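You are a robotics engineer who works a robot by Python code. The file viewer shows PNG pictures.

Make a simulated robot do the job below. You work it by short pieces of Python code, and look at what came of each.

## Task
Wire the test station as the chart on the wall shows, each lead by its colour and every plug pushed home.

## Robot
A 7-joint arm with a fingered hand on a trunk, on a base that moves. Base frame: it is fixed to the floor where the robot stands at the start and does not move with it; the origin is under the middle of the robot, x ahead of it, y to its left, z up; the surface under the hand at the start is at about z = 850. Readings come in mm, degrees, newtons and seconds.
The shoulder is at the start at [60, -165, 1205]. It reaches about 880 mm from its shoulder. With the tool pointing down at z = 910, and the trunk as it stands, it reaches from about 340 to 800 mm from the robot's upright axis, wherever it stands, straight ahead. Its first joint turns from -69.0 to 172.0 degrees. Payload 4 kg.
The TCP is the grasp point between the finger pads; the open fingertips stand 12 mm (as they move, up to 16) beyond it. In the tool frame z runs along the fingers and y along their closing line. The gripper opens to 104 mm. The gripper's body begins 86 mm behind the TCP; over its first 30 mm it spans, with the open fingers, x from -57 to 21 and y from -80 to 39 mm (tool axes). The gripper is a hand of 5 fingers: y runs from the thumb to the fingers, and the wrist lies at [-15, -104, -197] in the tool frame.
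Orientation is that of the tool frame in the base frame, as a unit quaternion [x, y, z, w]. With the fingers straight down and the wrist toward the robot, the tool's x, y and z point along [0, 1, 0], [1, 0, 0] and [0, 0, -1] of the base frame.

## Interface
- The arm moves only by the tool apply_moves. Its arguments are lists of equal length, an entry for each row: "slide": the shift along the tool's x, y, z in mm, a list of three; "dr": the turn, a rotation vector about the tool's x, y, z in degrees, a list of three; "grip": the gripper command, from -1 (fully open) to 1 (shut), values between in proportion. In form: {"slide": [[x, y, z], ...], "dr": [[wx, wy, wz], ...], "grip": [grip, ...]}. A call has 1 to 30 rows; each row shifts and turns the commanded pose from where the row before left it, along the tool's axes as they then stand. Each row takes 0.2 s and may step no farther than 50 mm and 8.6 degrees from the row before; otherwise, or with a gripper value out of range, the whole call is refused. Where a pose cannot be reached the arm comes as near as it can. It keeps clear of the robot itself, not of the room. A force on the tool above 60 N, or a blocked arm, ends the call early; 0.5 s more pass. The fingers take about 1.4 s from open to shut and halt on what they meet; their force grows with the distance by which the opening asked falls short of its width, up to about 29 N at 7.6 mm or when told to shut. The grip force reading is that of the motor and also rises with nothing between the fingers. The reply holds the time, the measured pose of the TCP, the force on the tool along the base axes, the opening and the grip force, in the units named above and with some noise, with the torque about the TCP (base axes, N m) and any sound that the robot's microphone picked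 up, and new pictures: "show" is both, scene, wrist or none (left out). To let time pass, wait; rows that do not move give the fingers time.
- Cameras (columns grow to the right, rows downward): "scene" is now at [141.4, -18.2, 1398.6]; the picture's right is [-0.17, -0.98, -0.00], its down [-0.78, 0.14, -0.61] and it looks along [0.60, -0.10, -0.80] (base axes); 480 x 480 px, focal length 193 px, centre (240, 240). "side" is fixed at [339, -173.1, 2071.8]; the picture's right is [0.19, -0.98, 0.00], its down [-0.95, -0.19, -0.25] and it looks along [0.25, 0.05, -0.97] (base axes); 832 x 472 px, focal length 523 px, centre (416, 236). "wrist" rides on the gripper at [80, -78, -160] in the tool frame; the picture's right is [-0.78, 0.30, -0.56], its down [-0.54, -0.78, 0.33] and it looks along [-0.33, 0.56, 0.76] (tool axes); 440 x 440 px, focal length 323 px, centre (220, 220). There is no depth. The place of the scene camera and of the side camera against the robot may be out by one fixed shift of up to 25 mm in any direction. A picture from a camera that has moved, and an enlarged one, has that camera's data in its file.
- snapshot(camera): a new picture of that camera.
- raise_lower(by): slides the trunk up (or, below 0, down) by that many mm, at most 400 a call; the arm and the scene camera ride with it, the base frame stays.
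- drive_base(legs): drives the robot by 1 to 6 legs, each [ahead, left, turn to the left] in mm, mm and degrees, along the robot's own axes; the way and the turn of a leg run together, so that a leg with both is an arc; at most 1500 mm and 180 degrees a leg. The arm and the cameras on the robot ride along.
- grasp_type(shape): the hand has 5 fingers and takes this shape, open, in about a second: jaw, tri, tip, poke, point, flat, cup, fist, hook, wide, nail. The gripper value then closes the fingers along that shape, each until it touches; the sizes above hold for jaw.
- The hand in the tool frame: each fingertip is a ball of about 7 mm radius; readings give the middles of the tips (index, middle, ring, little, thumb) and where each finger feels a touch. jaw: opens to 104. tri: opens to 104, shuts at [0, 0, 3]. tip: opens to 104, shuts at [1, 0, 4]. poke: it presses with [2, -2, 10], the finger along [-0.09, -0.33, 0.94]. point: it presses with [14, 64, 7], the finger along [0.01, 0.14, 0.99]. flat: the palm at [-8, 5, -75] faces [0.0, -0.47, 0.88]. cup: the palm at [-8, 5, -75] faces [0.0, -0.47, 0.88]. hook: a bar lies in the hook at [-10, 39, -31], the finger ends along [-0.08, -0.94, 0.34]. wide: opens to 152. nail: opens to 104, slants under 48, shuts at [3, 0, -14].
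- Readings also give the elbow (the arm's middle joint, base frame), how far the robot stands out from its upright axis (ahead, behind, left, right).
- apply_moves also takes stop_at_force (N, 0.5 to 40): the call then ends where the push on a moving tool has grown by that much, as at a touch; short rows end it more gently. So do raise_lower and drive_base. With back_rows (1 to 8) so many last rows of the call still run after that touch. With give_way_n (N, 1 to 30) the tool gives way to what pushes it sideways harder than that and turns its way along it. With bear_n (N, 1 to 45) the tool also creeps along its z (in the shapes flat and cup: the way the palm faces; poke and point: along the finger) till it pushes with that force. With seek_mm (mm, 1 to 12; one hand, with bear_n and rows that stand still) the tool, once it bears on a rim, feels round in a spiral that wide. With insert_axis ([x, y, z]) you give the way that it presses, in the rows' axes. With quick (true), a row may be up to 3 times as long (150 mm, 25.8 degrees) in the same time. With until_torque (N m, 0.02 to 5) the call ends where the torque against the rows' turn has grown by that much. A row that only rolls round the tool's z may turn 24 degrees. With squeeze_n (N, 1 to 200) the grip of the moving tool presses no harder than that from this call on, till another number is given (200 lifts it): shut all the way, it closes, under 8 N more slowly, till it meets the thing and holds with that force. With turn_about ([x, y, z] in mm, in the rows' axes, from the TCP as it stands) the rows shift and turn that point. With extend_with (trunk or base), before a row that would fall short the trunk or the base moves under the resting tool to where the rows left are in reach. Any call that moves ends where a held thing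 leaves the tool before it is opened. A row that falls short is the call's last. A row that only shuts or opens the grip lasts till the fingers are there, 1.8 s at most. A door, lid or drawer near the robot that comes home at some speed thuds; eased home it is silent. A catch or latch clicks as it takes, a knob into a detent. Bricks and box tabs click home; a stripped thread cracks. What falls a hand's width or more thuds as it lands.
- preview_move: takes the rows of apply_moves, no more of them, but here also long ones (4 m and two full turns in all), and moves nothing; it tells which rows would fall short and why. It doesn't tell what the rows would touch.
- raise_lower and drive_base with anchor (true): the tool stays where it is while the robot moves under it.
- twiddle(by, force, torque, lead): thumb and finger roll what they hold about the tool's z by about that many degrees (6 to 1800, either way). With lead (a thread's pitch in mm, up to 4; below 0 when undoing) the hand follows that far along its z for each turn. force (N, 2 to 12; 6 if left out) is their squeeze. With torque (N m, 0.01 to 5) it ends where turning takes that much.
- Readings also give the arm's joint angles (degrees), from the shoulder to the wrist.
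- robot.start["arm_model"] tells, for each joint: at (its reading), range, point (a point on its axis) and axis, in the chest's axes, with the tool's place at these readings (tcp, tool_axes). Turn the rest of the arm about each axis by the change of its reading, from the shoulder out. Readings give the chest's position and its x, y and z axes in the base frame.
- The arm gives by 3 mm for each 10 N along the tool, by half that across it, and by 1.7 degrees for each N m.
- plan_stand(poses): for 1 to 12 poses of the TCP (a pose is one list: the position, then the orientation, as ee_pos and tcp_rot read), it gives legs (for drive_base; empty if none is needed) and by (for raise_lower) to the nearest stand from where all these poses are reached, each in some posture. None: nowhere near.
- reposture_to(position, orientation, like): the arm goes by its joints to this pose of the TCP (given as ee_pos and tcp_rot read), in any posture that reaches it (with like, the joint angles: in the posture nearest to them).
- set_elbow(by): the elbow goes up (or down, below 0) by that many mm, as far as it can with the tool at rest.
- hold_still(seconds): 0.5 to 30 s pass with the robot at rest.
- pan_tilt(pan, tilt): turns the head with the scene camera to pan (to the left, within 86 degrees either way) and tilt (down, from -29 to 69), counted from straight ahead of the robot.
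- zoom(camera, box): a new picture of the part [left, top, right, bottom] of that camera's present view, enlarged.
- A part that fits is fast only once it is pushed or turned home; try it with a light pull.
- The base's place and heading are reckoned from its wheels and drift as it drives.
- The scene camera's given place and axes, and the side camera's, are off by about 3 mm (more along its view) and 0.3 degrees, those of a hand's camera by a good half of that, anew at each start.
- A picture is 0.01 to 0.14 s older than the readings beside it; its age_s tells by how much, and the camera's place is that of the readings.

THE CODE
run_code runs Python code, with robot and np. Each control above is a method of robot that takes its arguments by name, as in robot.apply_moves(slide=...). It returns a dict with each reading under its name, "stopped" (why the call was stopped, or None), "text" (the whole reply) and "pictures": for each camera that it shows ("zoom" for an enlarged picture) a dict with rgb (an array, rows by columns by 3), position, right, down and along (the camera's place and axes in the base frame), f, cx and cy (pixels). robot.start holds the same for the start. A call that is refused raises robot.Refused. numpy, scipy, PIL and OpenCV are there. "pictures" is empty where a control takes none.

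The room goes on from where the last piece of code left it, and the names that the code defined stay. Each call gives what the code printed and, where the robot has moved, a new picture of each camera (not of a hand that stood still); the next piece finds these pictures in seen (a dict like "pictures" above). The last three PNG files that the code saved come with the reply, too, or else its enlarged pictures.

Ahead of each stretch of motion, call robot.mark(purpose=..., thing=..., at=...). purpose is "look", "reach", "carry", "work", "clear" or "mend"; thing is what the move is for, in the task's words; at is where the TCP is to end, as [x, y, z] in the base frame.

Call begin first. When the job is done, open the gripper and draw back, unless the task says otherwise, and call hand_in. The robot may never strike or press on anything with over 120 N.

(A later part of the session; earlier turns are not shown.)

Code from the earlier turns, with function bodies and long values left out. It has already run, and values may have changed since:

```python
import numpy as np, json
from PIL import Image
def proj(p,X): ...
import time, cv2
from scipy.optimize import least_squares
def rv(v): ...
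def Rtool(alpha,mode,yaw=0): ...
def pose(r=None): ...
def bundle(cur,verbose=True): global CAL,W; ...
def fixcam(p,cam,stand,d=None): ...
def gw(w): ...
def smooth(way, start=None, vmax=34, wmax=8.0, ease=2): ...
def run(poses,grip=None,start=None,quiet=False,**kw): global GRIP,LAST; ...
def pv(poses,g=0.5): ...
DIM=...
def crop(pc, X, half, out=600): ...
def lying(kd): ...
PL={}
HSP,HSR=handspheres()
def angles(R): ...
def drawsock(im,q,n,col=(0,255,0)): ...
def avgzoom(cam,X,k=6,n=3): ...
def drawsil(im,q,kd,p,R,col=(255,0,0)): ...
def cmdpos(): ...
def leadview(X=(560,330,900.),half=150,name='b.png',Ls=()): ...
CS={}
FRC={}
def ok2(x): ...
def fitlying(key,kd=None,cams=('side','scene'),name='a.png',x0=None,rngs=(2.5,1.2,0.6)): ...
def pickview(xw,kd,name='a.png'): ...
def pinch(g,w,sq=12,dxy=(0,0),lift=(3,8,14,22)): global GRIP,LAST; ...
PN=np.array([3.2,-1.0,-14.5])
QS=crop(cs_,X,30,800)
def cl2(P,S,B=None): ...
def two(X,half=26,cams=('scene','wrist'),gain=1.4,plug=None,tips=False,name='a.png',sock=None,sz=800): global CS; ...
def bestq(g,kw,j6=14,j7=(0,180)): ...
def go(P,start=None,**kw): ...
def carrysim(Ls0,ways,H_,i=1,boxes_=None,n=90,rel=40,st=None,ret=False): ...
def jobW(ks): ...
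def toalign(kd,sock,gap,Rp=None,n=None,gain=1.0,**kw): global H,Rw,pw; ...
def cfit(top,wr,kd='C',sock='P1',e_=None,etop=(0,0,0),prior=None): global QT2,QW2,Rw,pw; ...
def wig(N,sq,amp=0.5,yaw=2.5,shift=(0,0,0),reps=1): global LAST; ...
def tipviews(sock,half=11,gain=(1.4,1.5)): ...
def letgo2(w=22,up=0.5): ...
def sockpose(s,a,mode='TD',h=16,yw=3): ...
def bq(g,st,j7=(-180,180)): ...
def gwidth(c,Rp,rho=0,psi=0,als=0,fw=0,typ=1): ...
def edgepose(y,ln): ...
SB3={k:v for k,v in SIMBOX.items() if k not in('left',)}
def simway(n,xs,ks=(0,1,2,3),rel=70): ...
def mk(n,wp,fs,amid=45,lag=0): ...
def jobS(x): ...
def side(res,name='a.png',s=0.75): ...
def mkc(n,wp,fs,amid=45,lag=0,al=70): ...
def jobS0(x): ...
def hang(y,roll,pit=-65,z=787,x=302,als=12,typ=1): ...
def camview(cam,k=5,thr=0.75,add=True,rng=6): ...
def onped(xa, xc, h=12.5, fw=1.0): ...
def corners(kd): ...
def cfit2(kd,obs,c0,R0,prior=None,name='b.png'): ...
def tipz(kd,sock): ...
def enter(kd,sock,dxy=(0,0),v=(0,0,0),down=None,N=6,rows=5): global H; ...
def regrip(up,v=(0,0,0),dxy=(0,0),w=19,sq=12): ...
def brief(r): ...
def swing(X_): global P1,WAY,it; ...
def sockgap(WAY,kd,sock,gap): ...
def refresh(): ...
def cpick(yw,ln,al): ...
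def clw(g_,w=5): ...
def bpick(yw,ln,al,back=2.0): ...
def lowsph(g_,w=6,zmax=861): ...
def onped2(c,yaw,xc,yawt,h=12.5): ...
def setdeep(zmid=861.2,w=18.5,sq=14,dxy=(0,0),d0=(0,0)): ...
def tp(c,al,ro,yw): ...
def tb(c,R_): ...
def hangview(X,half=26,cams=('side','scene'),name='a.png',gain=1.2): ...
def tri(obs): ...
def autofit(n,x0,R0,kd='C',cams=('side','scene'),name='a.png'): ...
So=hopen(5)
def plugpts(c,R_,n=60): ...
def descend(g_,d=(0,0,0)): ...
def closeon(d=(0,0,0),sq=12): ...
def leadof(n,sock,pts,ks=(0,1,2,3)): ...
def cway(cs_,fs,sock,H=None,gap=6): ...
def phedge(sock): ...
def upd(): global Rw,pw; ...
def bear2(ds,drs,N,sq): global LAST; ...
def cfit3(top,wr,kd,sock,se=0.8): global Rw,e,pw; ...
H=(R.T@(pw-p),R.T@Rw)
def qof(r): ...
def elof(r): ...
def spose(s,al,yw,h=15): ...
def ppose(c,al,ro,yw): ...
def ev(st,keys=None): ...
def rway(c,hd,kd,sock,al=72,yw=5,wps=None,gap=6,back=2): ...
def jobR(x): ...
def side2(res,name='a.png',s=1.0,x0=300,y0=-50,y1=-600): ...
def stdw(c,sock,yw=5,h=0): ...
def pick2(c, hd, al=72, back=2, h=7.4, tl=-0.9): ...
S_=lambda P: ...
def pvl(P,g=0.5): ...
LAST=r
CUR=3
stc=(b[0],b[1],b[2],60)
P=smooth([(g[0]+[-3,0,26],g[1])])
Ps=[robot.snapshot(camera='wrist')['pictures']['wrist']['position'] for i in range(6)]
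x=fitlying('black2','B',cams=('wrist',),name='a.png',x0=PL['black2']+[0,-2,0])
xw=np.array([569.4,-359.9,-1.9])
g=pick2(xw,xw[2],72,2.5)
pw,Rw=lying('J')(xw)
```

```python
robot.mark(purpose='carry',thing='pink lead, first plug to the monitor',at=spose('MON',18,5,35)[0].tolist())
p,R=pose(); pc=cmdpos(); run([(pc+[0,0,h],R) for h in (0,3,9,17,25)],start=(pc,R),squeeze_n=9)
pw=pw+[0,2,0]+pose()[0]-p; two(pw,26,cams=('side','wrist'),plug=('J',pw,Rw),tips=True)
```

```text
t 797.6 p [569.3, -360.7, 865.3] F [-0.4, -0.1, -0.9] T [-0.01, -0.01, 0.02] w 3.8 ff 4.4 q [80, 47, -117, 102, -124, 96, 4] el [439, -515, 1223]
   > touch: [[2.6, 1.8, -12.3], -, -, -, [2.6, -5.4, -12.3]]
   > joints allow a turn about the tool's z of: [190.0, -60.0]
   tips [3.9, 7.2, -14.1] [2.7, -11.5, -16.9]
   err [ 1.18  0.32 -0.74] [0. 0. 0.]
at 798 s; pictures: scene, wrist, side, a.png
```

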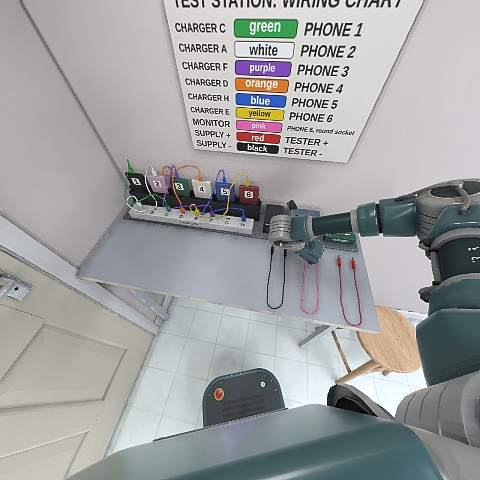

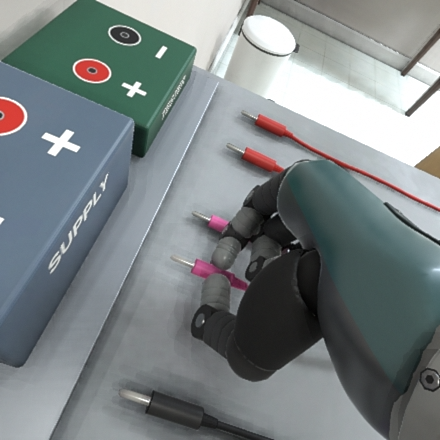

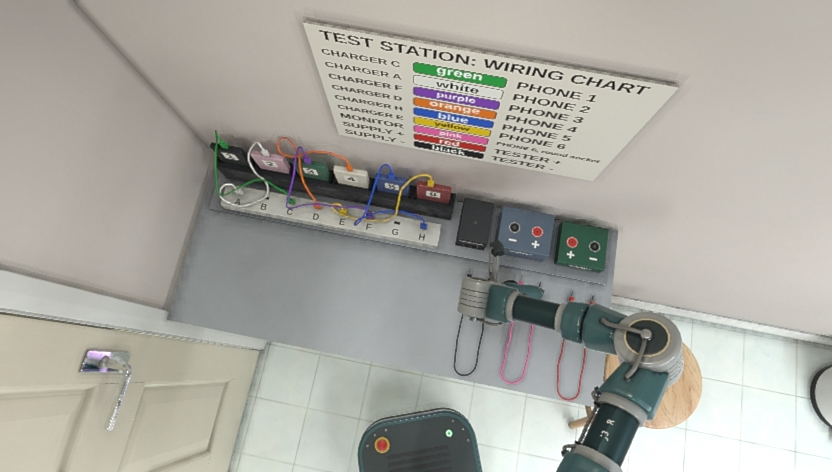

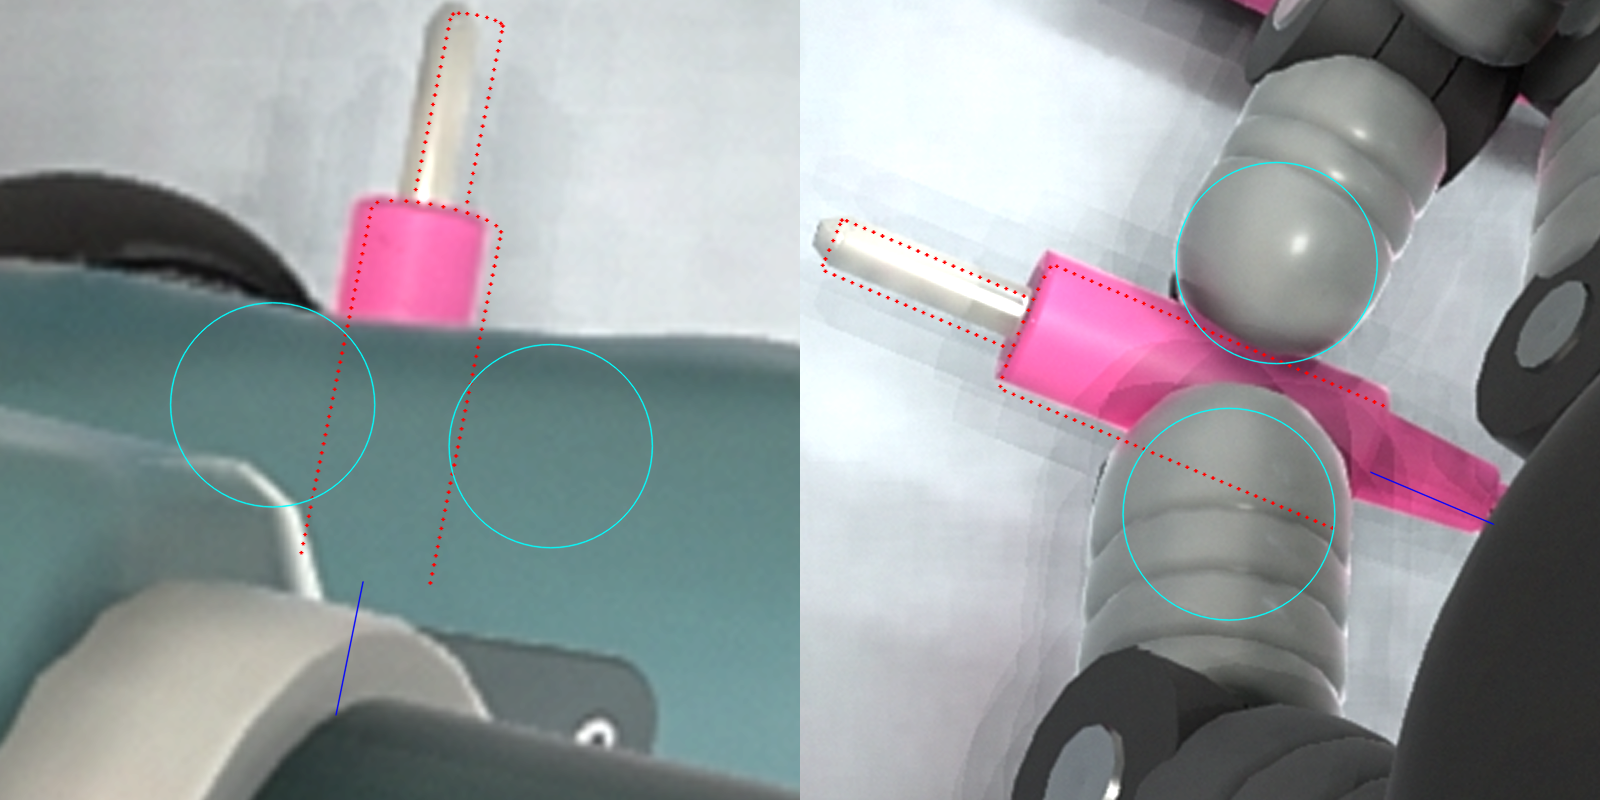

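```python
def axpts(kd):
    d=DIM[kd]; return dict(tip=d['L']/2+d['l']+0.8,front=d['L']/2,rear=-d['L']/2,rel=-d['L']/2-9)
def rfit(kd,obs,qs,prior=(3,3,3,15,15),se=0.7,sock=None,name='b.png',tool=None):
    # obs: {cam:{key:uv}}; the wrist camera's place is left a little free
    global pw,Rw,H
    K=axpts(kd); c0,R0=pw,Rw; mk_=lambda x:(c0+x[:3],R0@rv(np.radians([0,x[3],x[4]]))); p,R=pose()
    def res(x):
        c,R_=mk_(x); r_=[(proj(qs[cam],c+R_[:,0]*K[k]-(x[5:] if cam=='wrist' else 0))-uv)/3 for cam,o in obs.items() for k,uv in o.items()]+[x[:5]/np.array(prior),x[5:]/se]
        if tool is not None: r_.append(((R.T@(c-x[5:]-p))[1:]-tool)/0.5)
        return np.concatenate(r_)
    s=least_squares(res,np.zeros(8),loss='soft_l1'); pw,Rw=mk_(s.x); print('fit',s.x,'res',s.fun.round(1)); out=[]
    for cam,q in qs.items():
        im=cv2.convertScaleAbs(q['rgb'],alpha=1.2); drawsil(im,q,kd,pw-(s.x[5:] if cam=='wrist' else 0),Rw)
        if sock: drawsock(im,q,sock)
        out.append(im)
    Image.fromarray(np.hstack(out)).save(name); H=(R.T@(pw-p),R.T@Rw); print('c',pw,'axis',Rw[:,0],'in tool',H[0],H[1][:,0],'(by wrist)',R.T@(pw-s.x[5:]-p))
    if sock: print('tip-sock',pw+Rw[:,0]*K['tip']-W[sock],'lean',np.degrees(Rw[:2,0]))
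refresh()
rfit('J',{'wrist':dict(tip=(16,234),front=(222,314),rear=(566,447),rel=(688,500)),'side':dict(tip=(452,2),front=(421,212))},{k:v[1] for k,v in CS.items()},tool=np.array([-1.8,-10]))
```

```text
pose moved [ 0.1 -1.   0.9]
fit [ 0.09  0.5  -0.33 -2.79  3.1  -0.39  1.64 -0.19] res [-0.4 -0.2  0.5  0.3  0.2  0.7  0.  -1.1  0.6 -0.8 -0.2  0.6  0.   0.2 -0.1 -0.2  0.2 -0.6  2.3 -0.3 -1.5  0.5]
c [ 570.19 -357.4   876.52] axis [1.   0.02 0.05] in tool [ 3.8  -4.19 -9.73] [ 0.96 -0.05  0.26] (by wrist) [ 4.28 -2.56 -9.75]
at 798 s; pictures: b.png
```

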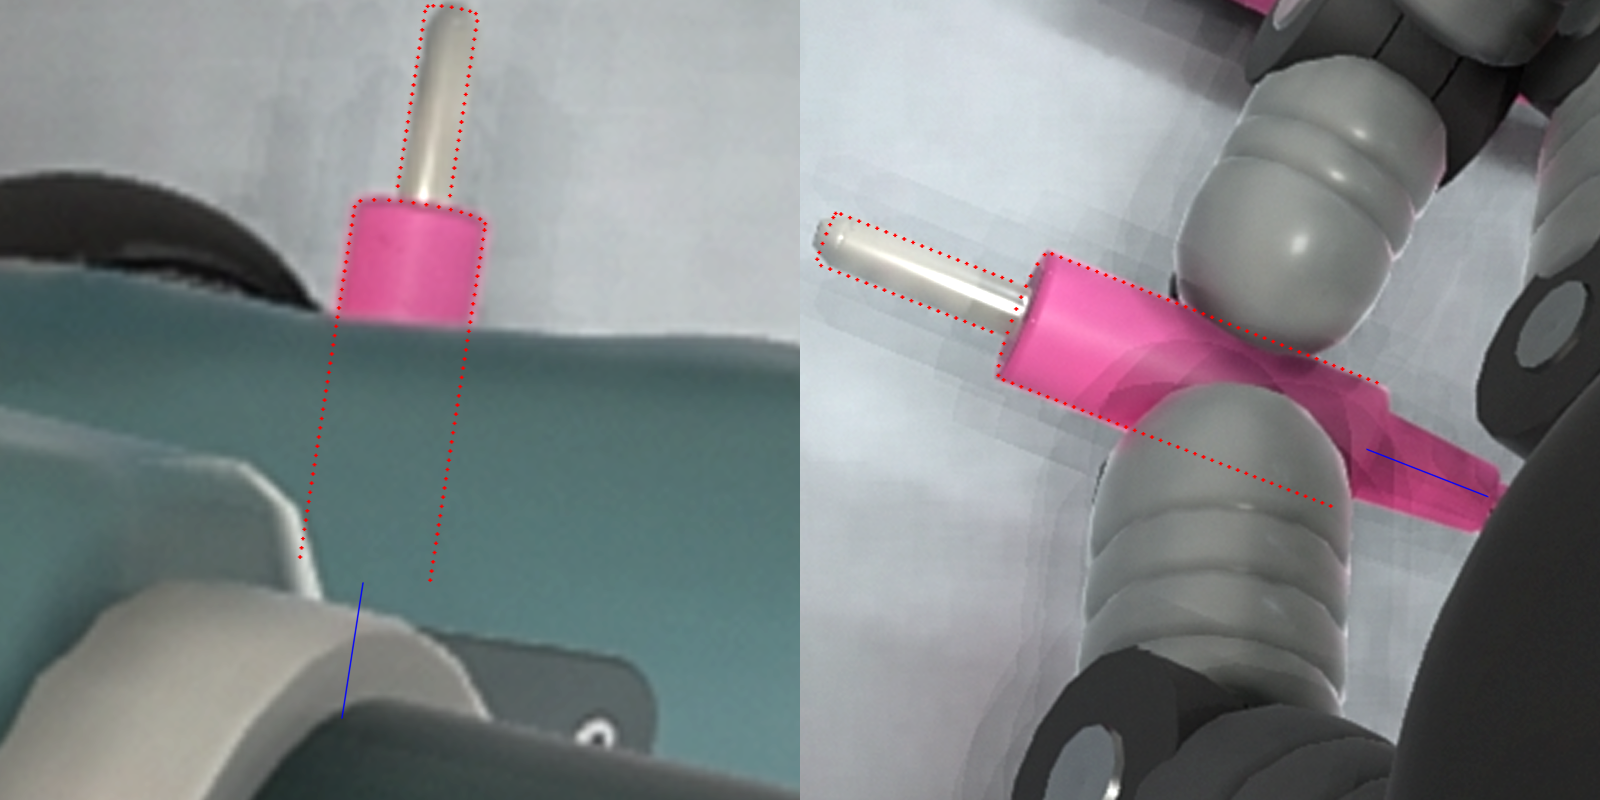

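```python
H=(np.array([4.3,-2.2,-9.8]),H[1]); upd()
def rtool(sock,kd,gap,yaw,H_=None,lean=(0,0)):
    H_=H_ or H; a=H_[1][:,0]; R0=Rtool(np.degrees(np.arcsin(a[2])),'TD',yaw); u=R0@a; t=np.array([np.radians(lean[0]),np.radians(lean[1]),-1.]); t/=np.linalg.norm(t); v=np.cross(u,t); R_=rv(v/max(np.linalg.norm(v),1e-9)*np.arcsin(np.linalg.norm(v)))@R0
    return W[sock]+[0,0,gap]-t*axpts(kd)['tip']-R_@H_[0],R_
Tt=np.array(LAST['fingertips']); ex=[]
for t_,k_ in zip(Tt[1:4],([-9,3,-30],[-26,0,-38],[-40,-5,-52])): ex+= [t_,(t_+k_)/2]
VS=np.vstack([HSP,ex]); VS[0:3,1]-=[5,4,3]; VS[9:12,1]+=[2.5,2,2]; VR=np.r_[HSR,[7.2]*6]
CT=fixcam(seen['side'],'side',CUR)['position']; CSn=fixcam(seen['scene'],'scene',CUR)['position']
def vis(g_,X,C):
    S=VS@g_[1].T+g_[0]; u=(C-X)/np.linalg.norm(C-X); d=S-X; t=np.maximum(d@u,0); return round(float((np.linalg.norm(d-t[:,None]*u,axis=1)-VR).min()),1)
for s_,kd,al in (('MON','J',15),('J6','J',12),('J6','J',0),('S-','B',12),('S+','B',12),('T+','B',21),('T-','B',21)):
    a=np.radians(al); Hn=(H[0],rv([0,-a,0]))
    print(s_,al,'top',[(yw,vis(rtool(s_,kd,3,yw,Hn),W[s_],CT)) for yw in (-75,-60,-45,-30,-15,0,20,40)]); print('     scene',[(yw,vis(rtool(s_,kd,3,yw,Hn),W[s_],CSn)) for yw in (-75,-60,-45,-30,-15,0,20,40,55)])
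    print('     reach',[(yw,int(bestq(rtool(s_,kd,3,yw,Hn),dict(base=stc[:3],dz=stc[3]),j6=-200,j7=(-180,180))[0])) for yw in (-75,-60,-45,-30,-15,0,20,40)])
```

```text
MON 15 top [(-75, -6.8), (-60, -4.2), (-45, -1.7), (-30, -0.7), (-15, -4.7), (0, -7.7), (20, -7.5), (40, -4.3)]
     scene [(-75, -5.8), (-60, -5.7), (-45, -3.2), (-30, -10.2), (-15, -19.1), (0, -13.1), (20, -7.8), (40, -2.8), (55, -0.0)]
     reach [(-75, 15), (-60, 10), (-45, 0), (-30, -14), (-15, -9), (0, 29), (20, 52), (40, 68)]
J6 12 top [(-75, -5.1), (-60, -5.7), (-45, -3.4), (-30, -0.9), (-15, -1.0), (0, -5.5), (20, -7.4), (40, -7.3)]
     scene [(-75, -5.4), (-60, -5.0), (-45, -7.7), (-30, -6.4), (-15, -23.9), (0, -11.6), (20, -13.0), (40, -5.1), (55, 0.4)]
     reach [(-75, 18), (-60, 15), (-45, 8), (-30, -2), (-15, -99), (0, 11), (20, 53), (40, 68)]
J6 0 top [(-75, -5.1), (-60, -6.3), (-45, -3.9), (-30, -1.3), (-15, 1.2), (0, -1.4), (20, -3.1), (40, -1.0)]
     scene [(-75, -6.3), (-60, -3.9), (-45, -4.5), (-30, -0.5), (-15, -4.3), (0, -13.7), (20, -15.4), (40, -2.9), (55, 1.5)]
     reach [(-75, 15), (-60, 11), (-45, 4), (-30, -6), (-15, -99), (0, 17), (20, 54), (40, 70)]
S- 12 top [(-75, -3.9), (-60, -1.3), (-45, 1.2), (-30, -5.0), (-15, -7.0), (0, -5.9), (20, -5.5), (40, -4.5)]
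     scene [(-75, -6.4), (-60, -5.1), (-45, -2.1), (-30, -13.6), (-15, -16.5), (0, -11.9), (20, -5.4), (40, 1.0), (55, -6.4)]
     reach [(-75, 12), (-60, 3), (-45, -8), (-30, -99), (-15, 17), (0, 45), (20, 57), (40, 62)]
S+ 12 top [(-75, -2.4), (-60, 0.2), (-45, -2.5), (-30, -4.9), (-15, -7.3), (0, -5.4), (20, -4.7), (40, -4.8)]
     scene [(-75, -8.9), (-60, -6.0), (-45, -9.2), (-30, -20.8), (-15, -14.2), (0, -11.3), (20, -2.3), (40, -1.9), (55, -5.0)]
     reach [(-75, 10), (-60, -1), (-45, -14), (-30, -14), (-15, 30), (0, 47), (20, 61), (40, 54)]
T+ 21 top [(-75, 0.4), (-60, 1.8), (-45, -3.7), (-30, -3.6), (-15, -4.8), (0, -4.3), (20, -6.7), (40, -3.6)]
     scene [(-75, -10.1), (-60, -11.9), (-45, -28.9), (-30, -14.5), (-15, -12.4), (0, -5.8), (20, -4.0), (40, -6.0), (55, -4.2)]
     reach [(-75, 5), (-60, -7), (-45, -99), (-30, 14), (-15, 46), (0, 56), (20, 68), (40, 41)]
T- 21 top [(-75, 1.9), (-60, -0.6), (-45, -4.3), (-30, -6.8), (-15, -4.0), (0, -5.6), (20, -5.9), (40, -2.5)]
     scene [(-75, -12.6), (-60, -20.4), (-45, -21.5), (-30, -17.8), (-15, -16.7), (0, -1.3), (20, 0.1), (40, -7.1), (55, -2.9)]
     reach [(-75, 1), (-60, -12), (-45, -11), (-30, 25), (-15, 53), (0, 62), (20, 60), (40, 28)]
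at 798 s; pictures: none, as the robot has not moved
```

```python
e1=rtool('MON','J',32,12,lean=(-10,0)); print(e1[0],angles(e1[1]))
way=[tp((574,-338,915),58,135,0),tp((600,-292,968),44,180,4),tp((645,-247,995),32,228,9),e1]
P=smooth(way,vmax=26,wmax=7.5); print(len(P),cl2(P,HSP,SB3),pv(P+[rtool('MON','J',0,12),rtool('MON','J',-14,12)]))
r=go(P); upd()
leadview((620,-300,920),170)
```

```text
[ 699.67 -224.17  983.8 ] (np.float64(24.634020910908244), np.float64(-84.38602644822527), np.float64(13.378287652956766))
27 {} every row is in reach
t 804.2 p [699.4, -223.8, 984.1] F [-0.3, 0.4, -0.4] T [0.0, 0.01, -0.01] w 3.3 ff 3.9 q [41, 61, -59, 97, -126, 6, 122] el [345, -604, 1142]
   > touch: [[2.2, 1.6, -10.9], -, -, -, [3.0, -6.6, -11.0]]
   > joints allow a turn about the tool's z of: [100.0, -220.0]
   tips [4.4, 7.3, -12.5] [1.5, -11.1, -14.3]
   err [-0.27  0.37  0.3 ] [0.11 0.17 0.23]
at 804 s; pictures: scene, wrist, side, b.png
```

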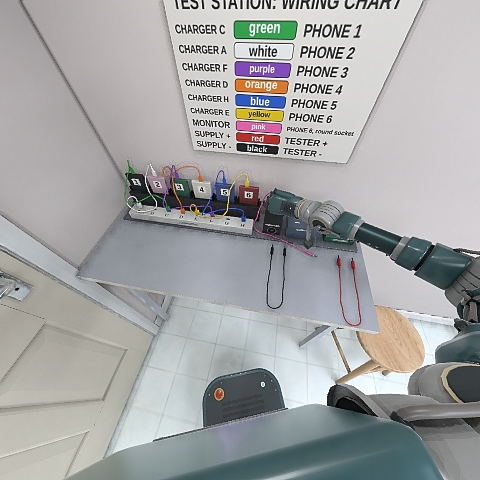

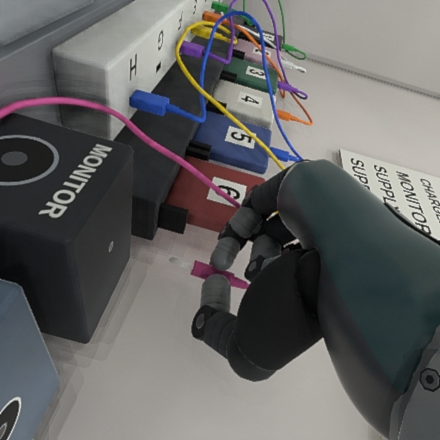

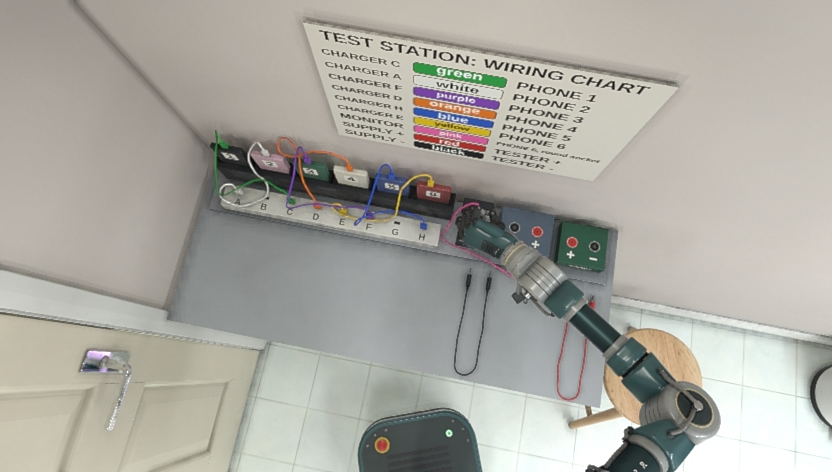

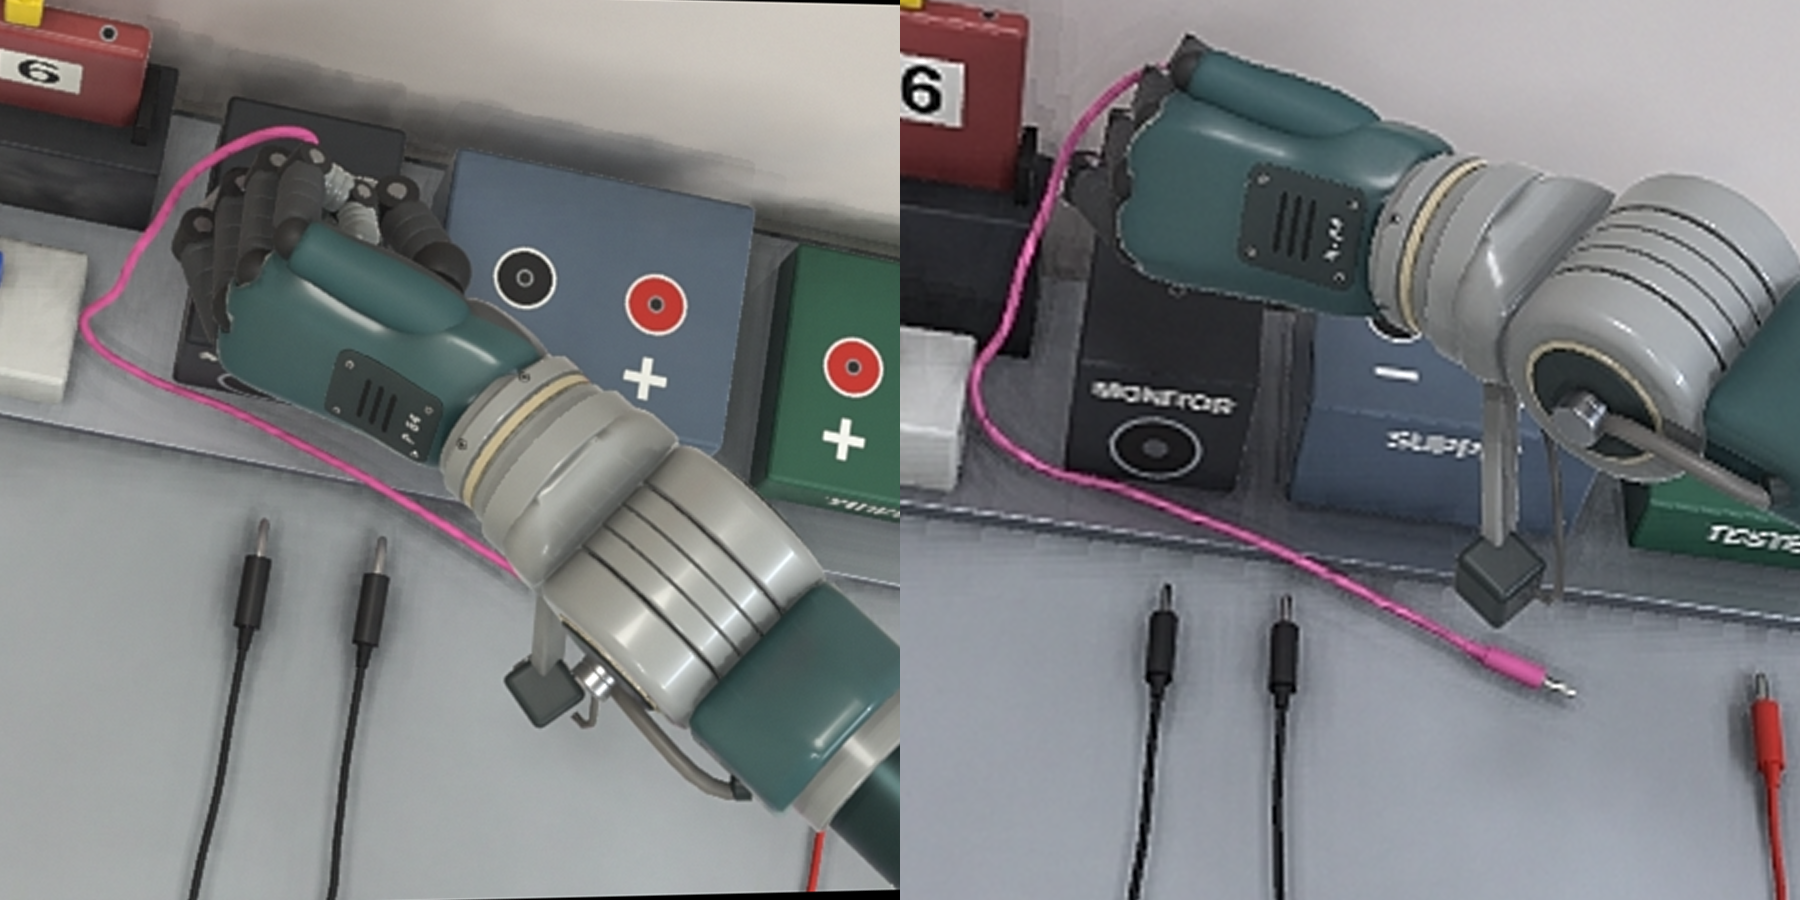

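```python
def wview(sock,kd,half=None,name='a.png',k=None,gain=1.5):
    global QP,QS
    tip=pw+Rw[:,0]*axpts(kd)['tip']; out=[]
    QP=crop(fixcam(avgzoom('wrist',pw+Rw[:,0]*4,3.6,2),'wrist',CUR),pw+Rw[:,0]*4,27,900); im=cv2.convertScaleAbs(QP['rgb'],alpha=gain); drawsil(im,QP,kd,pw,Rw); out.append(im)
    QS=crop(fixcam(avgzoom('wrist',W[sock],6,3),'wrist',CUR),W[sock],half or 14,900); im=cv2.convertScaleAbs(QS['rgb'],alpha=gain*1.2); t=np.linspace(0,2*np.pi,24)
    for X in W[sock]+np.c_[np.cos(t),np.sin(t),0*t]*4.0: cv2.circle(im,tuple(map(int,proj(QS,X))),1,(0,255,0),-1)
    out.append(im); Image.fromarray(np.hstack(out)).save(name)
refresh(); upd(); wview('MON','J')
```

```text
pose moved [-0.1  1.8  0.3]
at 804 s; pictures: a.png
```

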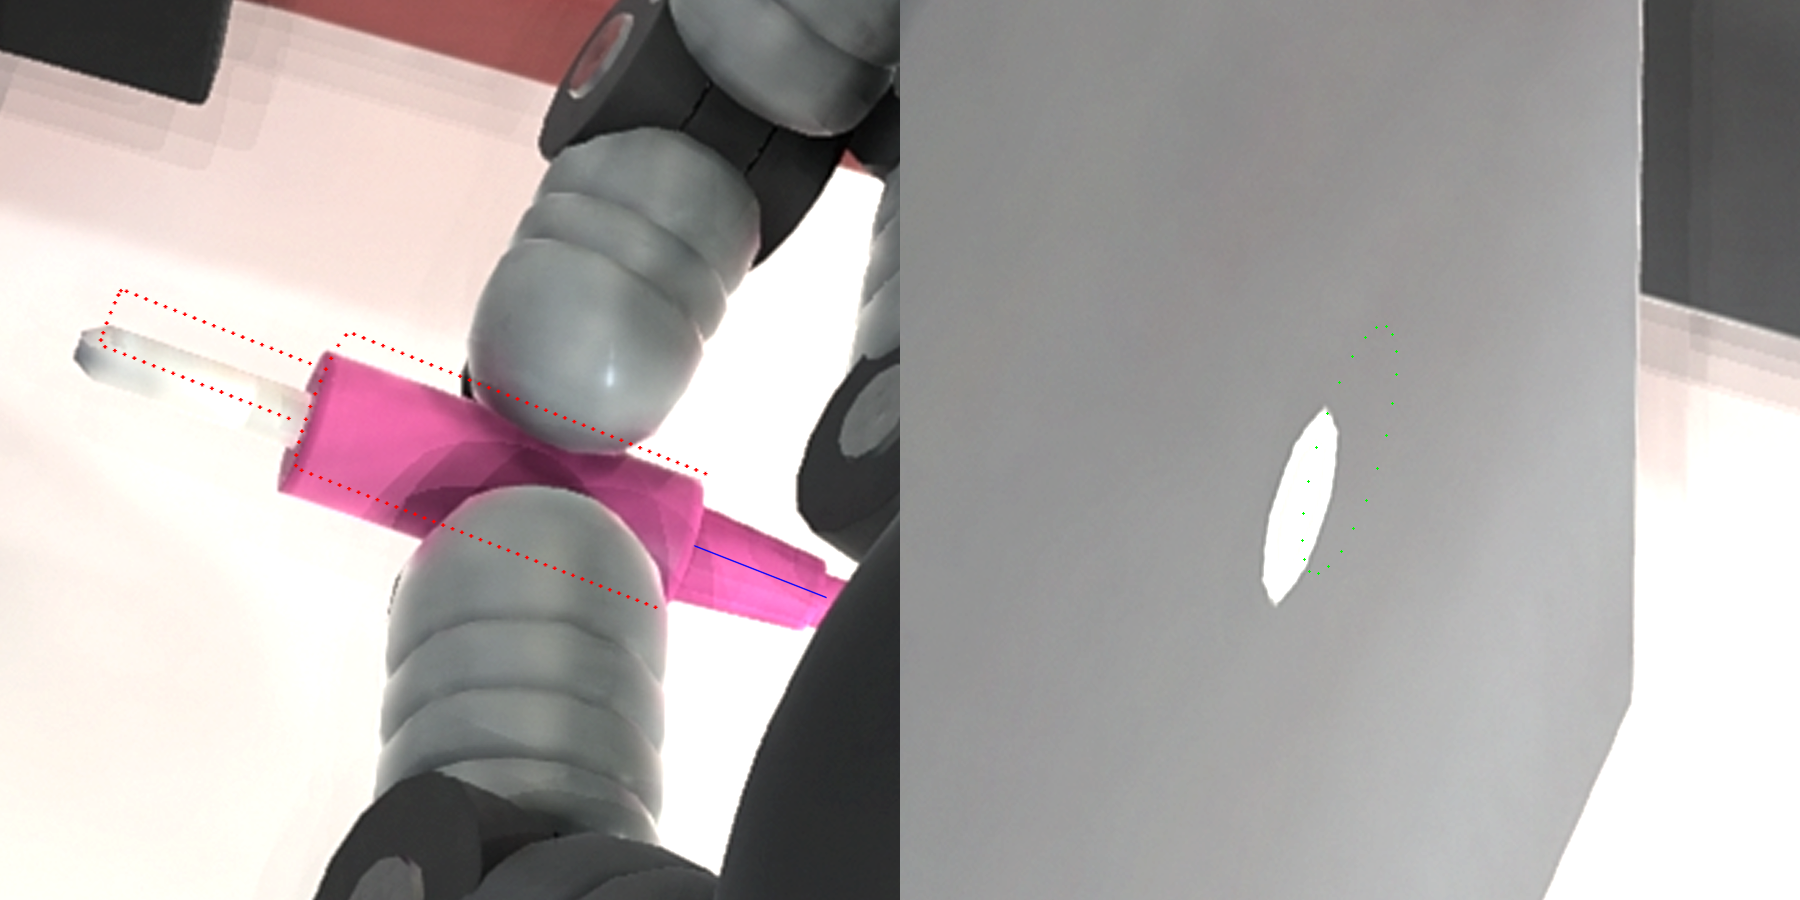

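```python
X=W['S-']; QA=crop(fixcam(avgzoom('wrist',X,4,2),'wrist',CUR),X,18,600); X=W['G']; QB=crop(fixcam(avgzoom('wrist',X,6,2),'wrist',CUR),X,14,600); X=W['MON']; QS=crop(fixcam(avgzoom('wrist',X,6,3),'wrist',CUR),X,7,600)
Image.fromarray(np.hstack([QA['rgb'],QB['rgb'],QS['rgb']])).save('b.png')
X=pw+Rw[:,0]*4; QP=crop(fixcam(avgzoom('wrist',X,3.6,3),'wrist',CUR),X,27,900)
X=pw-Rw[:,0]*20; QT=crop(fixcam(avgzoom('side',X,6,2),'side',CUR),X,27,900); im=QT['rgb'].copy(); drawsil(im,QT,'J',pw,Rw)
Image.fromarray(np.hstack([im,QP['rgb']])).save('a.png')
```

```text
at 804 s; pictures: b.png, a.png
```

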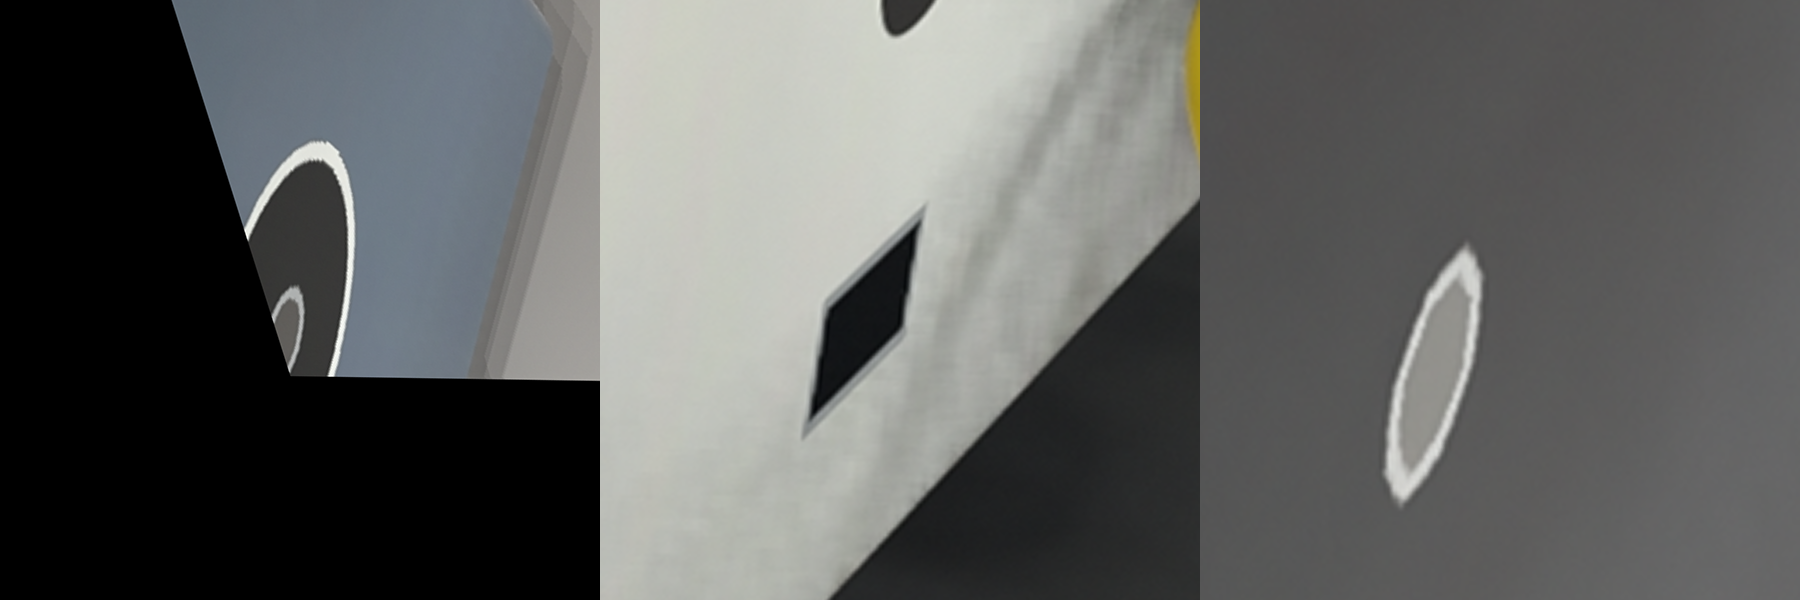

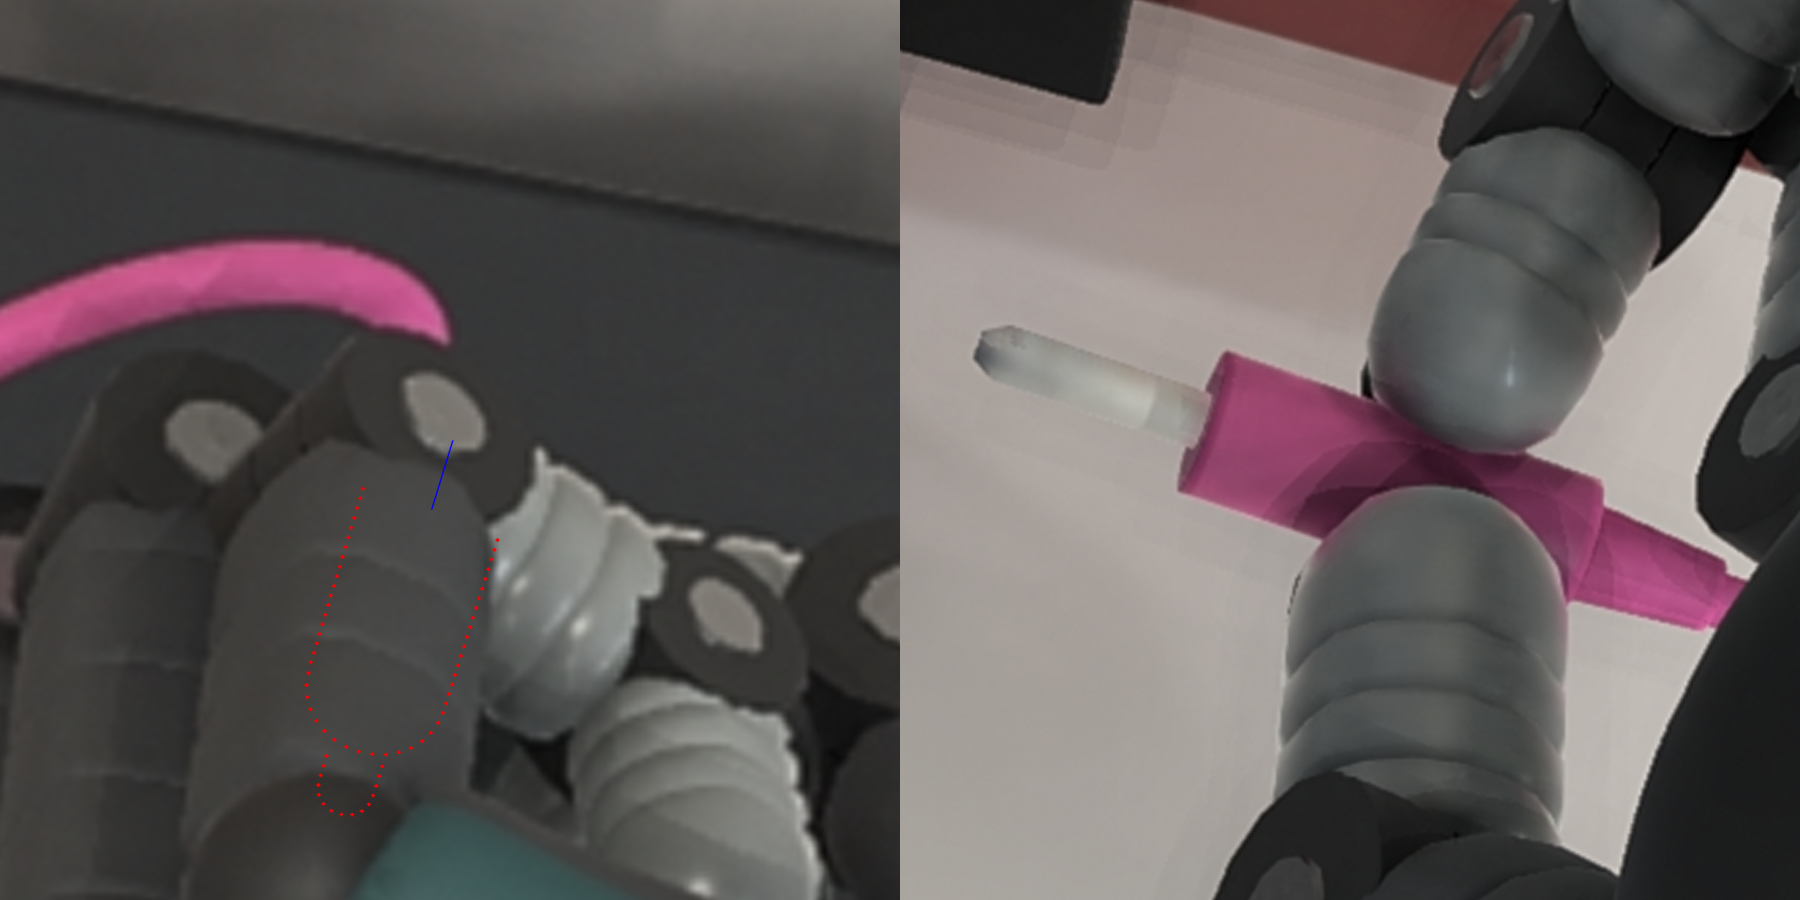

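```python
def locate(obs,se=1.0):
    s=least_squares(lambda x:np.concatenate([(proj(q,X-x)-uv)/q['f']*np.linalg.norm(X-q['position'])/0.25 for q,X,uv in obs]+[x/se]),np.zeros(3)); print('e',s.x,'res',s.fun.round(1)); return s.x
e=locate([(QA,W['S-'],(286,336)),(QB,W['G'],(265,322)),(QS,W['MON'],(234,374))]); ptrue=pose()[0]+e; print(ptrue,cmdpos(),ptrue-cmdpos())
def hfit(kd,q,o,ytool=-2.2,ay=-0.05,ell=None,name='b.png',say=0.04):
    # the plug's seat in the hand from the wrist picture alone
    global H
    K=axpts(kd); p,R=pose(); mk_=lambda x:(H[0]+x[:3],H[1]@rv(np.radians([0,x[3],x[4]])))
    def ang(c,A): v=q['position']-(p+R@(c+A[:,0]*K['front'])); return np.degrees(np.arcsin(v@R@A[:,0]/np.linalg.norm(v)))
    def res(x):
        c,A=mk_(x); r_=[(proj(q,p+R@(c+A[:,0]*K[k]))-uv)/2.5 for k,uv in o.items()]+[[(c[1]-ytool)/0.4,(A[1,0]-ay)/say]]
        if ell is not None: r_.append([(ang(c,A)-ell)/1.5])
        return np.concatenate(r_)
    s=least_squares(res,np.zeros(5),loss='soft_l1'); H=mk_(s.x); upd(); print('H',H[0],H[1][:,0],'face angle',round(ang(*H),1),'res',s.fun.round(1))
    im=cv2.convertScaleAbs(q['rgb'],alpha=1.2); drawsil(im,q,kd,pw,Rw); Image.fromarray(im).save(name)
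hfit('J',QP,dict(tip=(75,349),front=(303,420.5),rear=(684,548),rel=(816,596)),ytool=-2.3)
```

```text
e [-0.63  2.14  0.72] res [-0.8 -0.6  0.7  0.2  0.4  0.2 -0.6  2.1  0.7]
[ 698.69 -219.87  985.17] [ 698.77 -223.95  983.61] [-0.08  4.08  1.56]
H [ 4.   -2.36 -7.46] [ 0.94 -0.07  0.34] face angle 3.6 res [ 0.5 -0.7 -0.3  0.9 -1.1  0.4  0.7 -0.6 -0.1 -0.5]
at 804 s; pictures: scene, wrist, side, b.png
```

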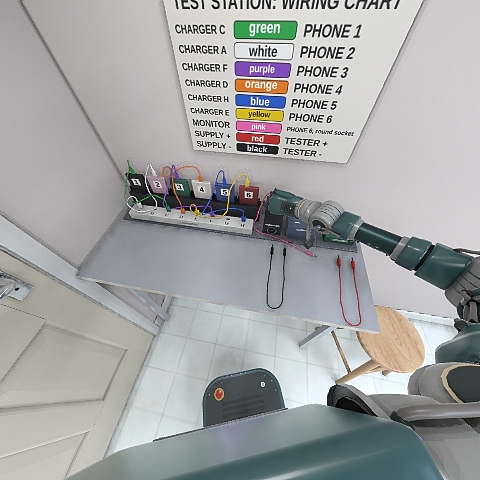

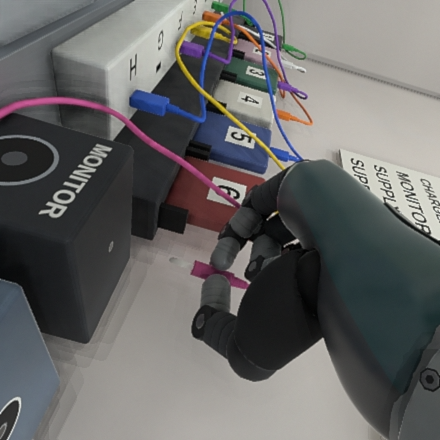

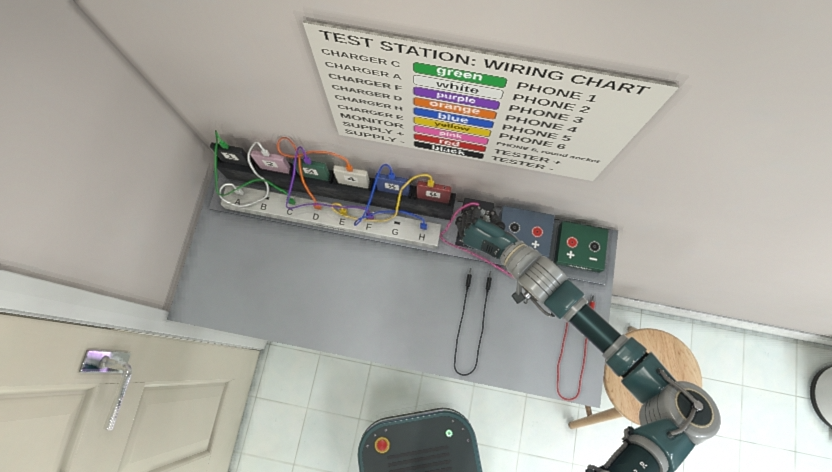

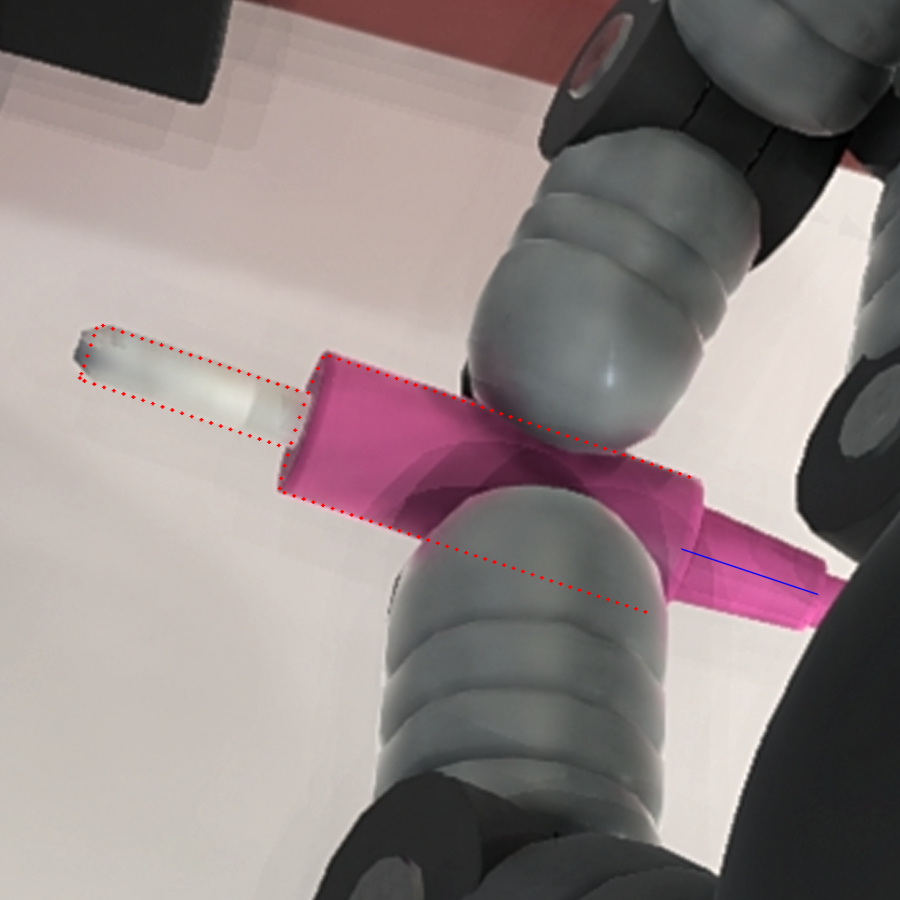

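```python
def faceview(kd,name='a.png'):
    global QF
    K=axpts(kd); X=pw+Rw[:,0]*K['front']; QF=crop(fixcam(avgzoom('wrist',X,6,5),'wrist',CUR),X,7,900); im=cv2.convertScaleAbs(QF['rgb'],alpha=1.5); im2=im.copy(); t=np.linspace(0,2*np.pi,40)
    for u in proj(QF,X+(np.outer(np.cos(t),Rw[:,1])+np.outer(np.sin(t),Rw[:,2]))*DIM[kd]['W']/2): cv2.circle(im2,tuple(map(int,u)),2,(0,255,0),-1)
    Image.fromarray(np.hstack([im,im2])).save(name)
faceview('J')
```

```text
at 804 s; pictures: a.png
```

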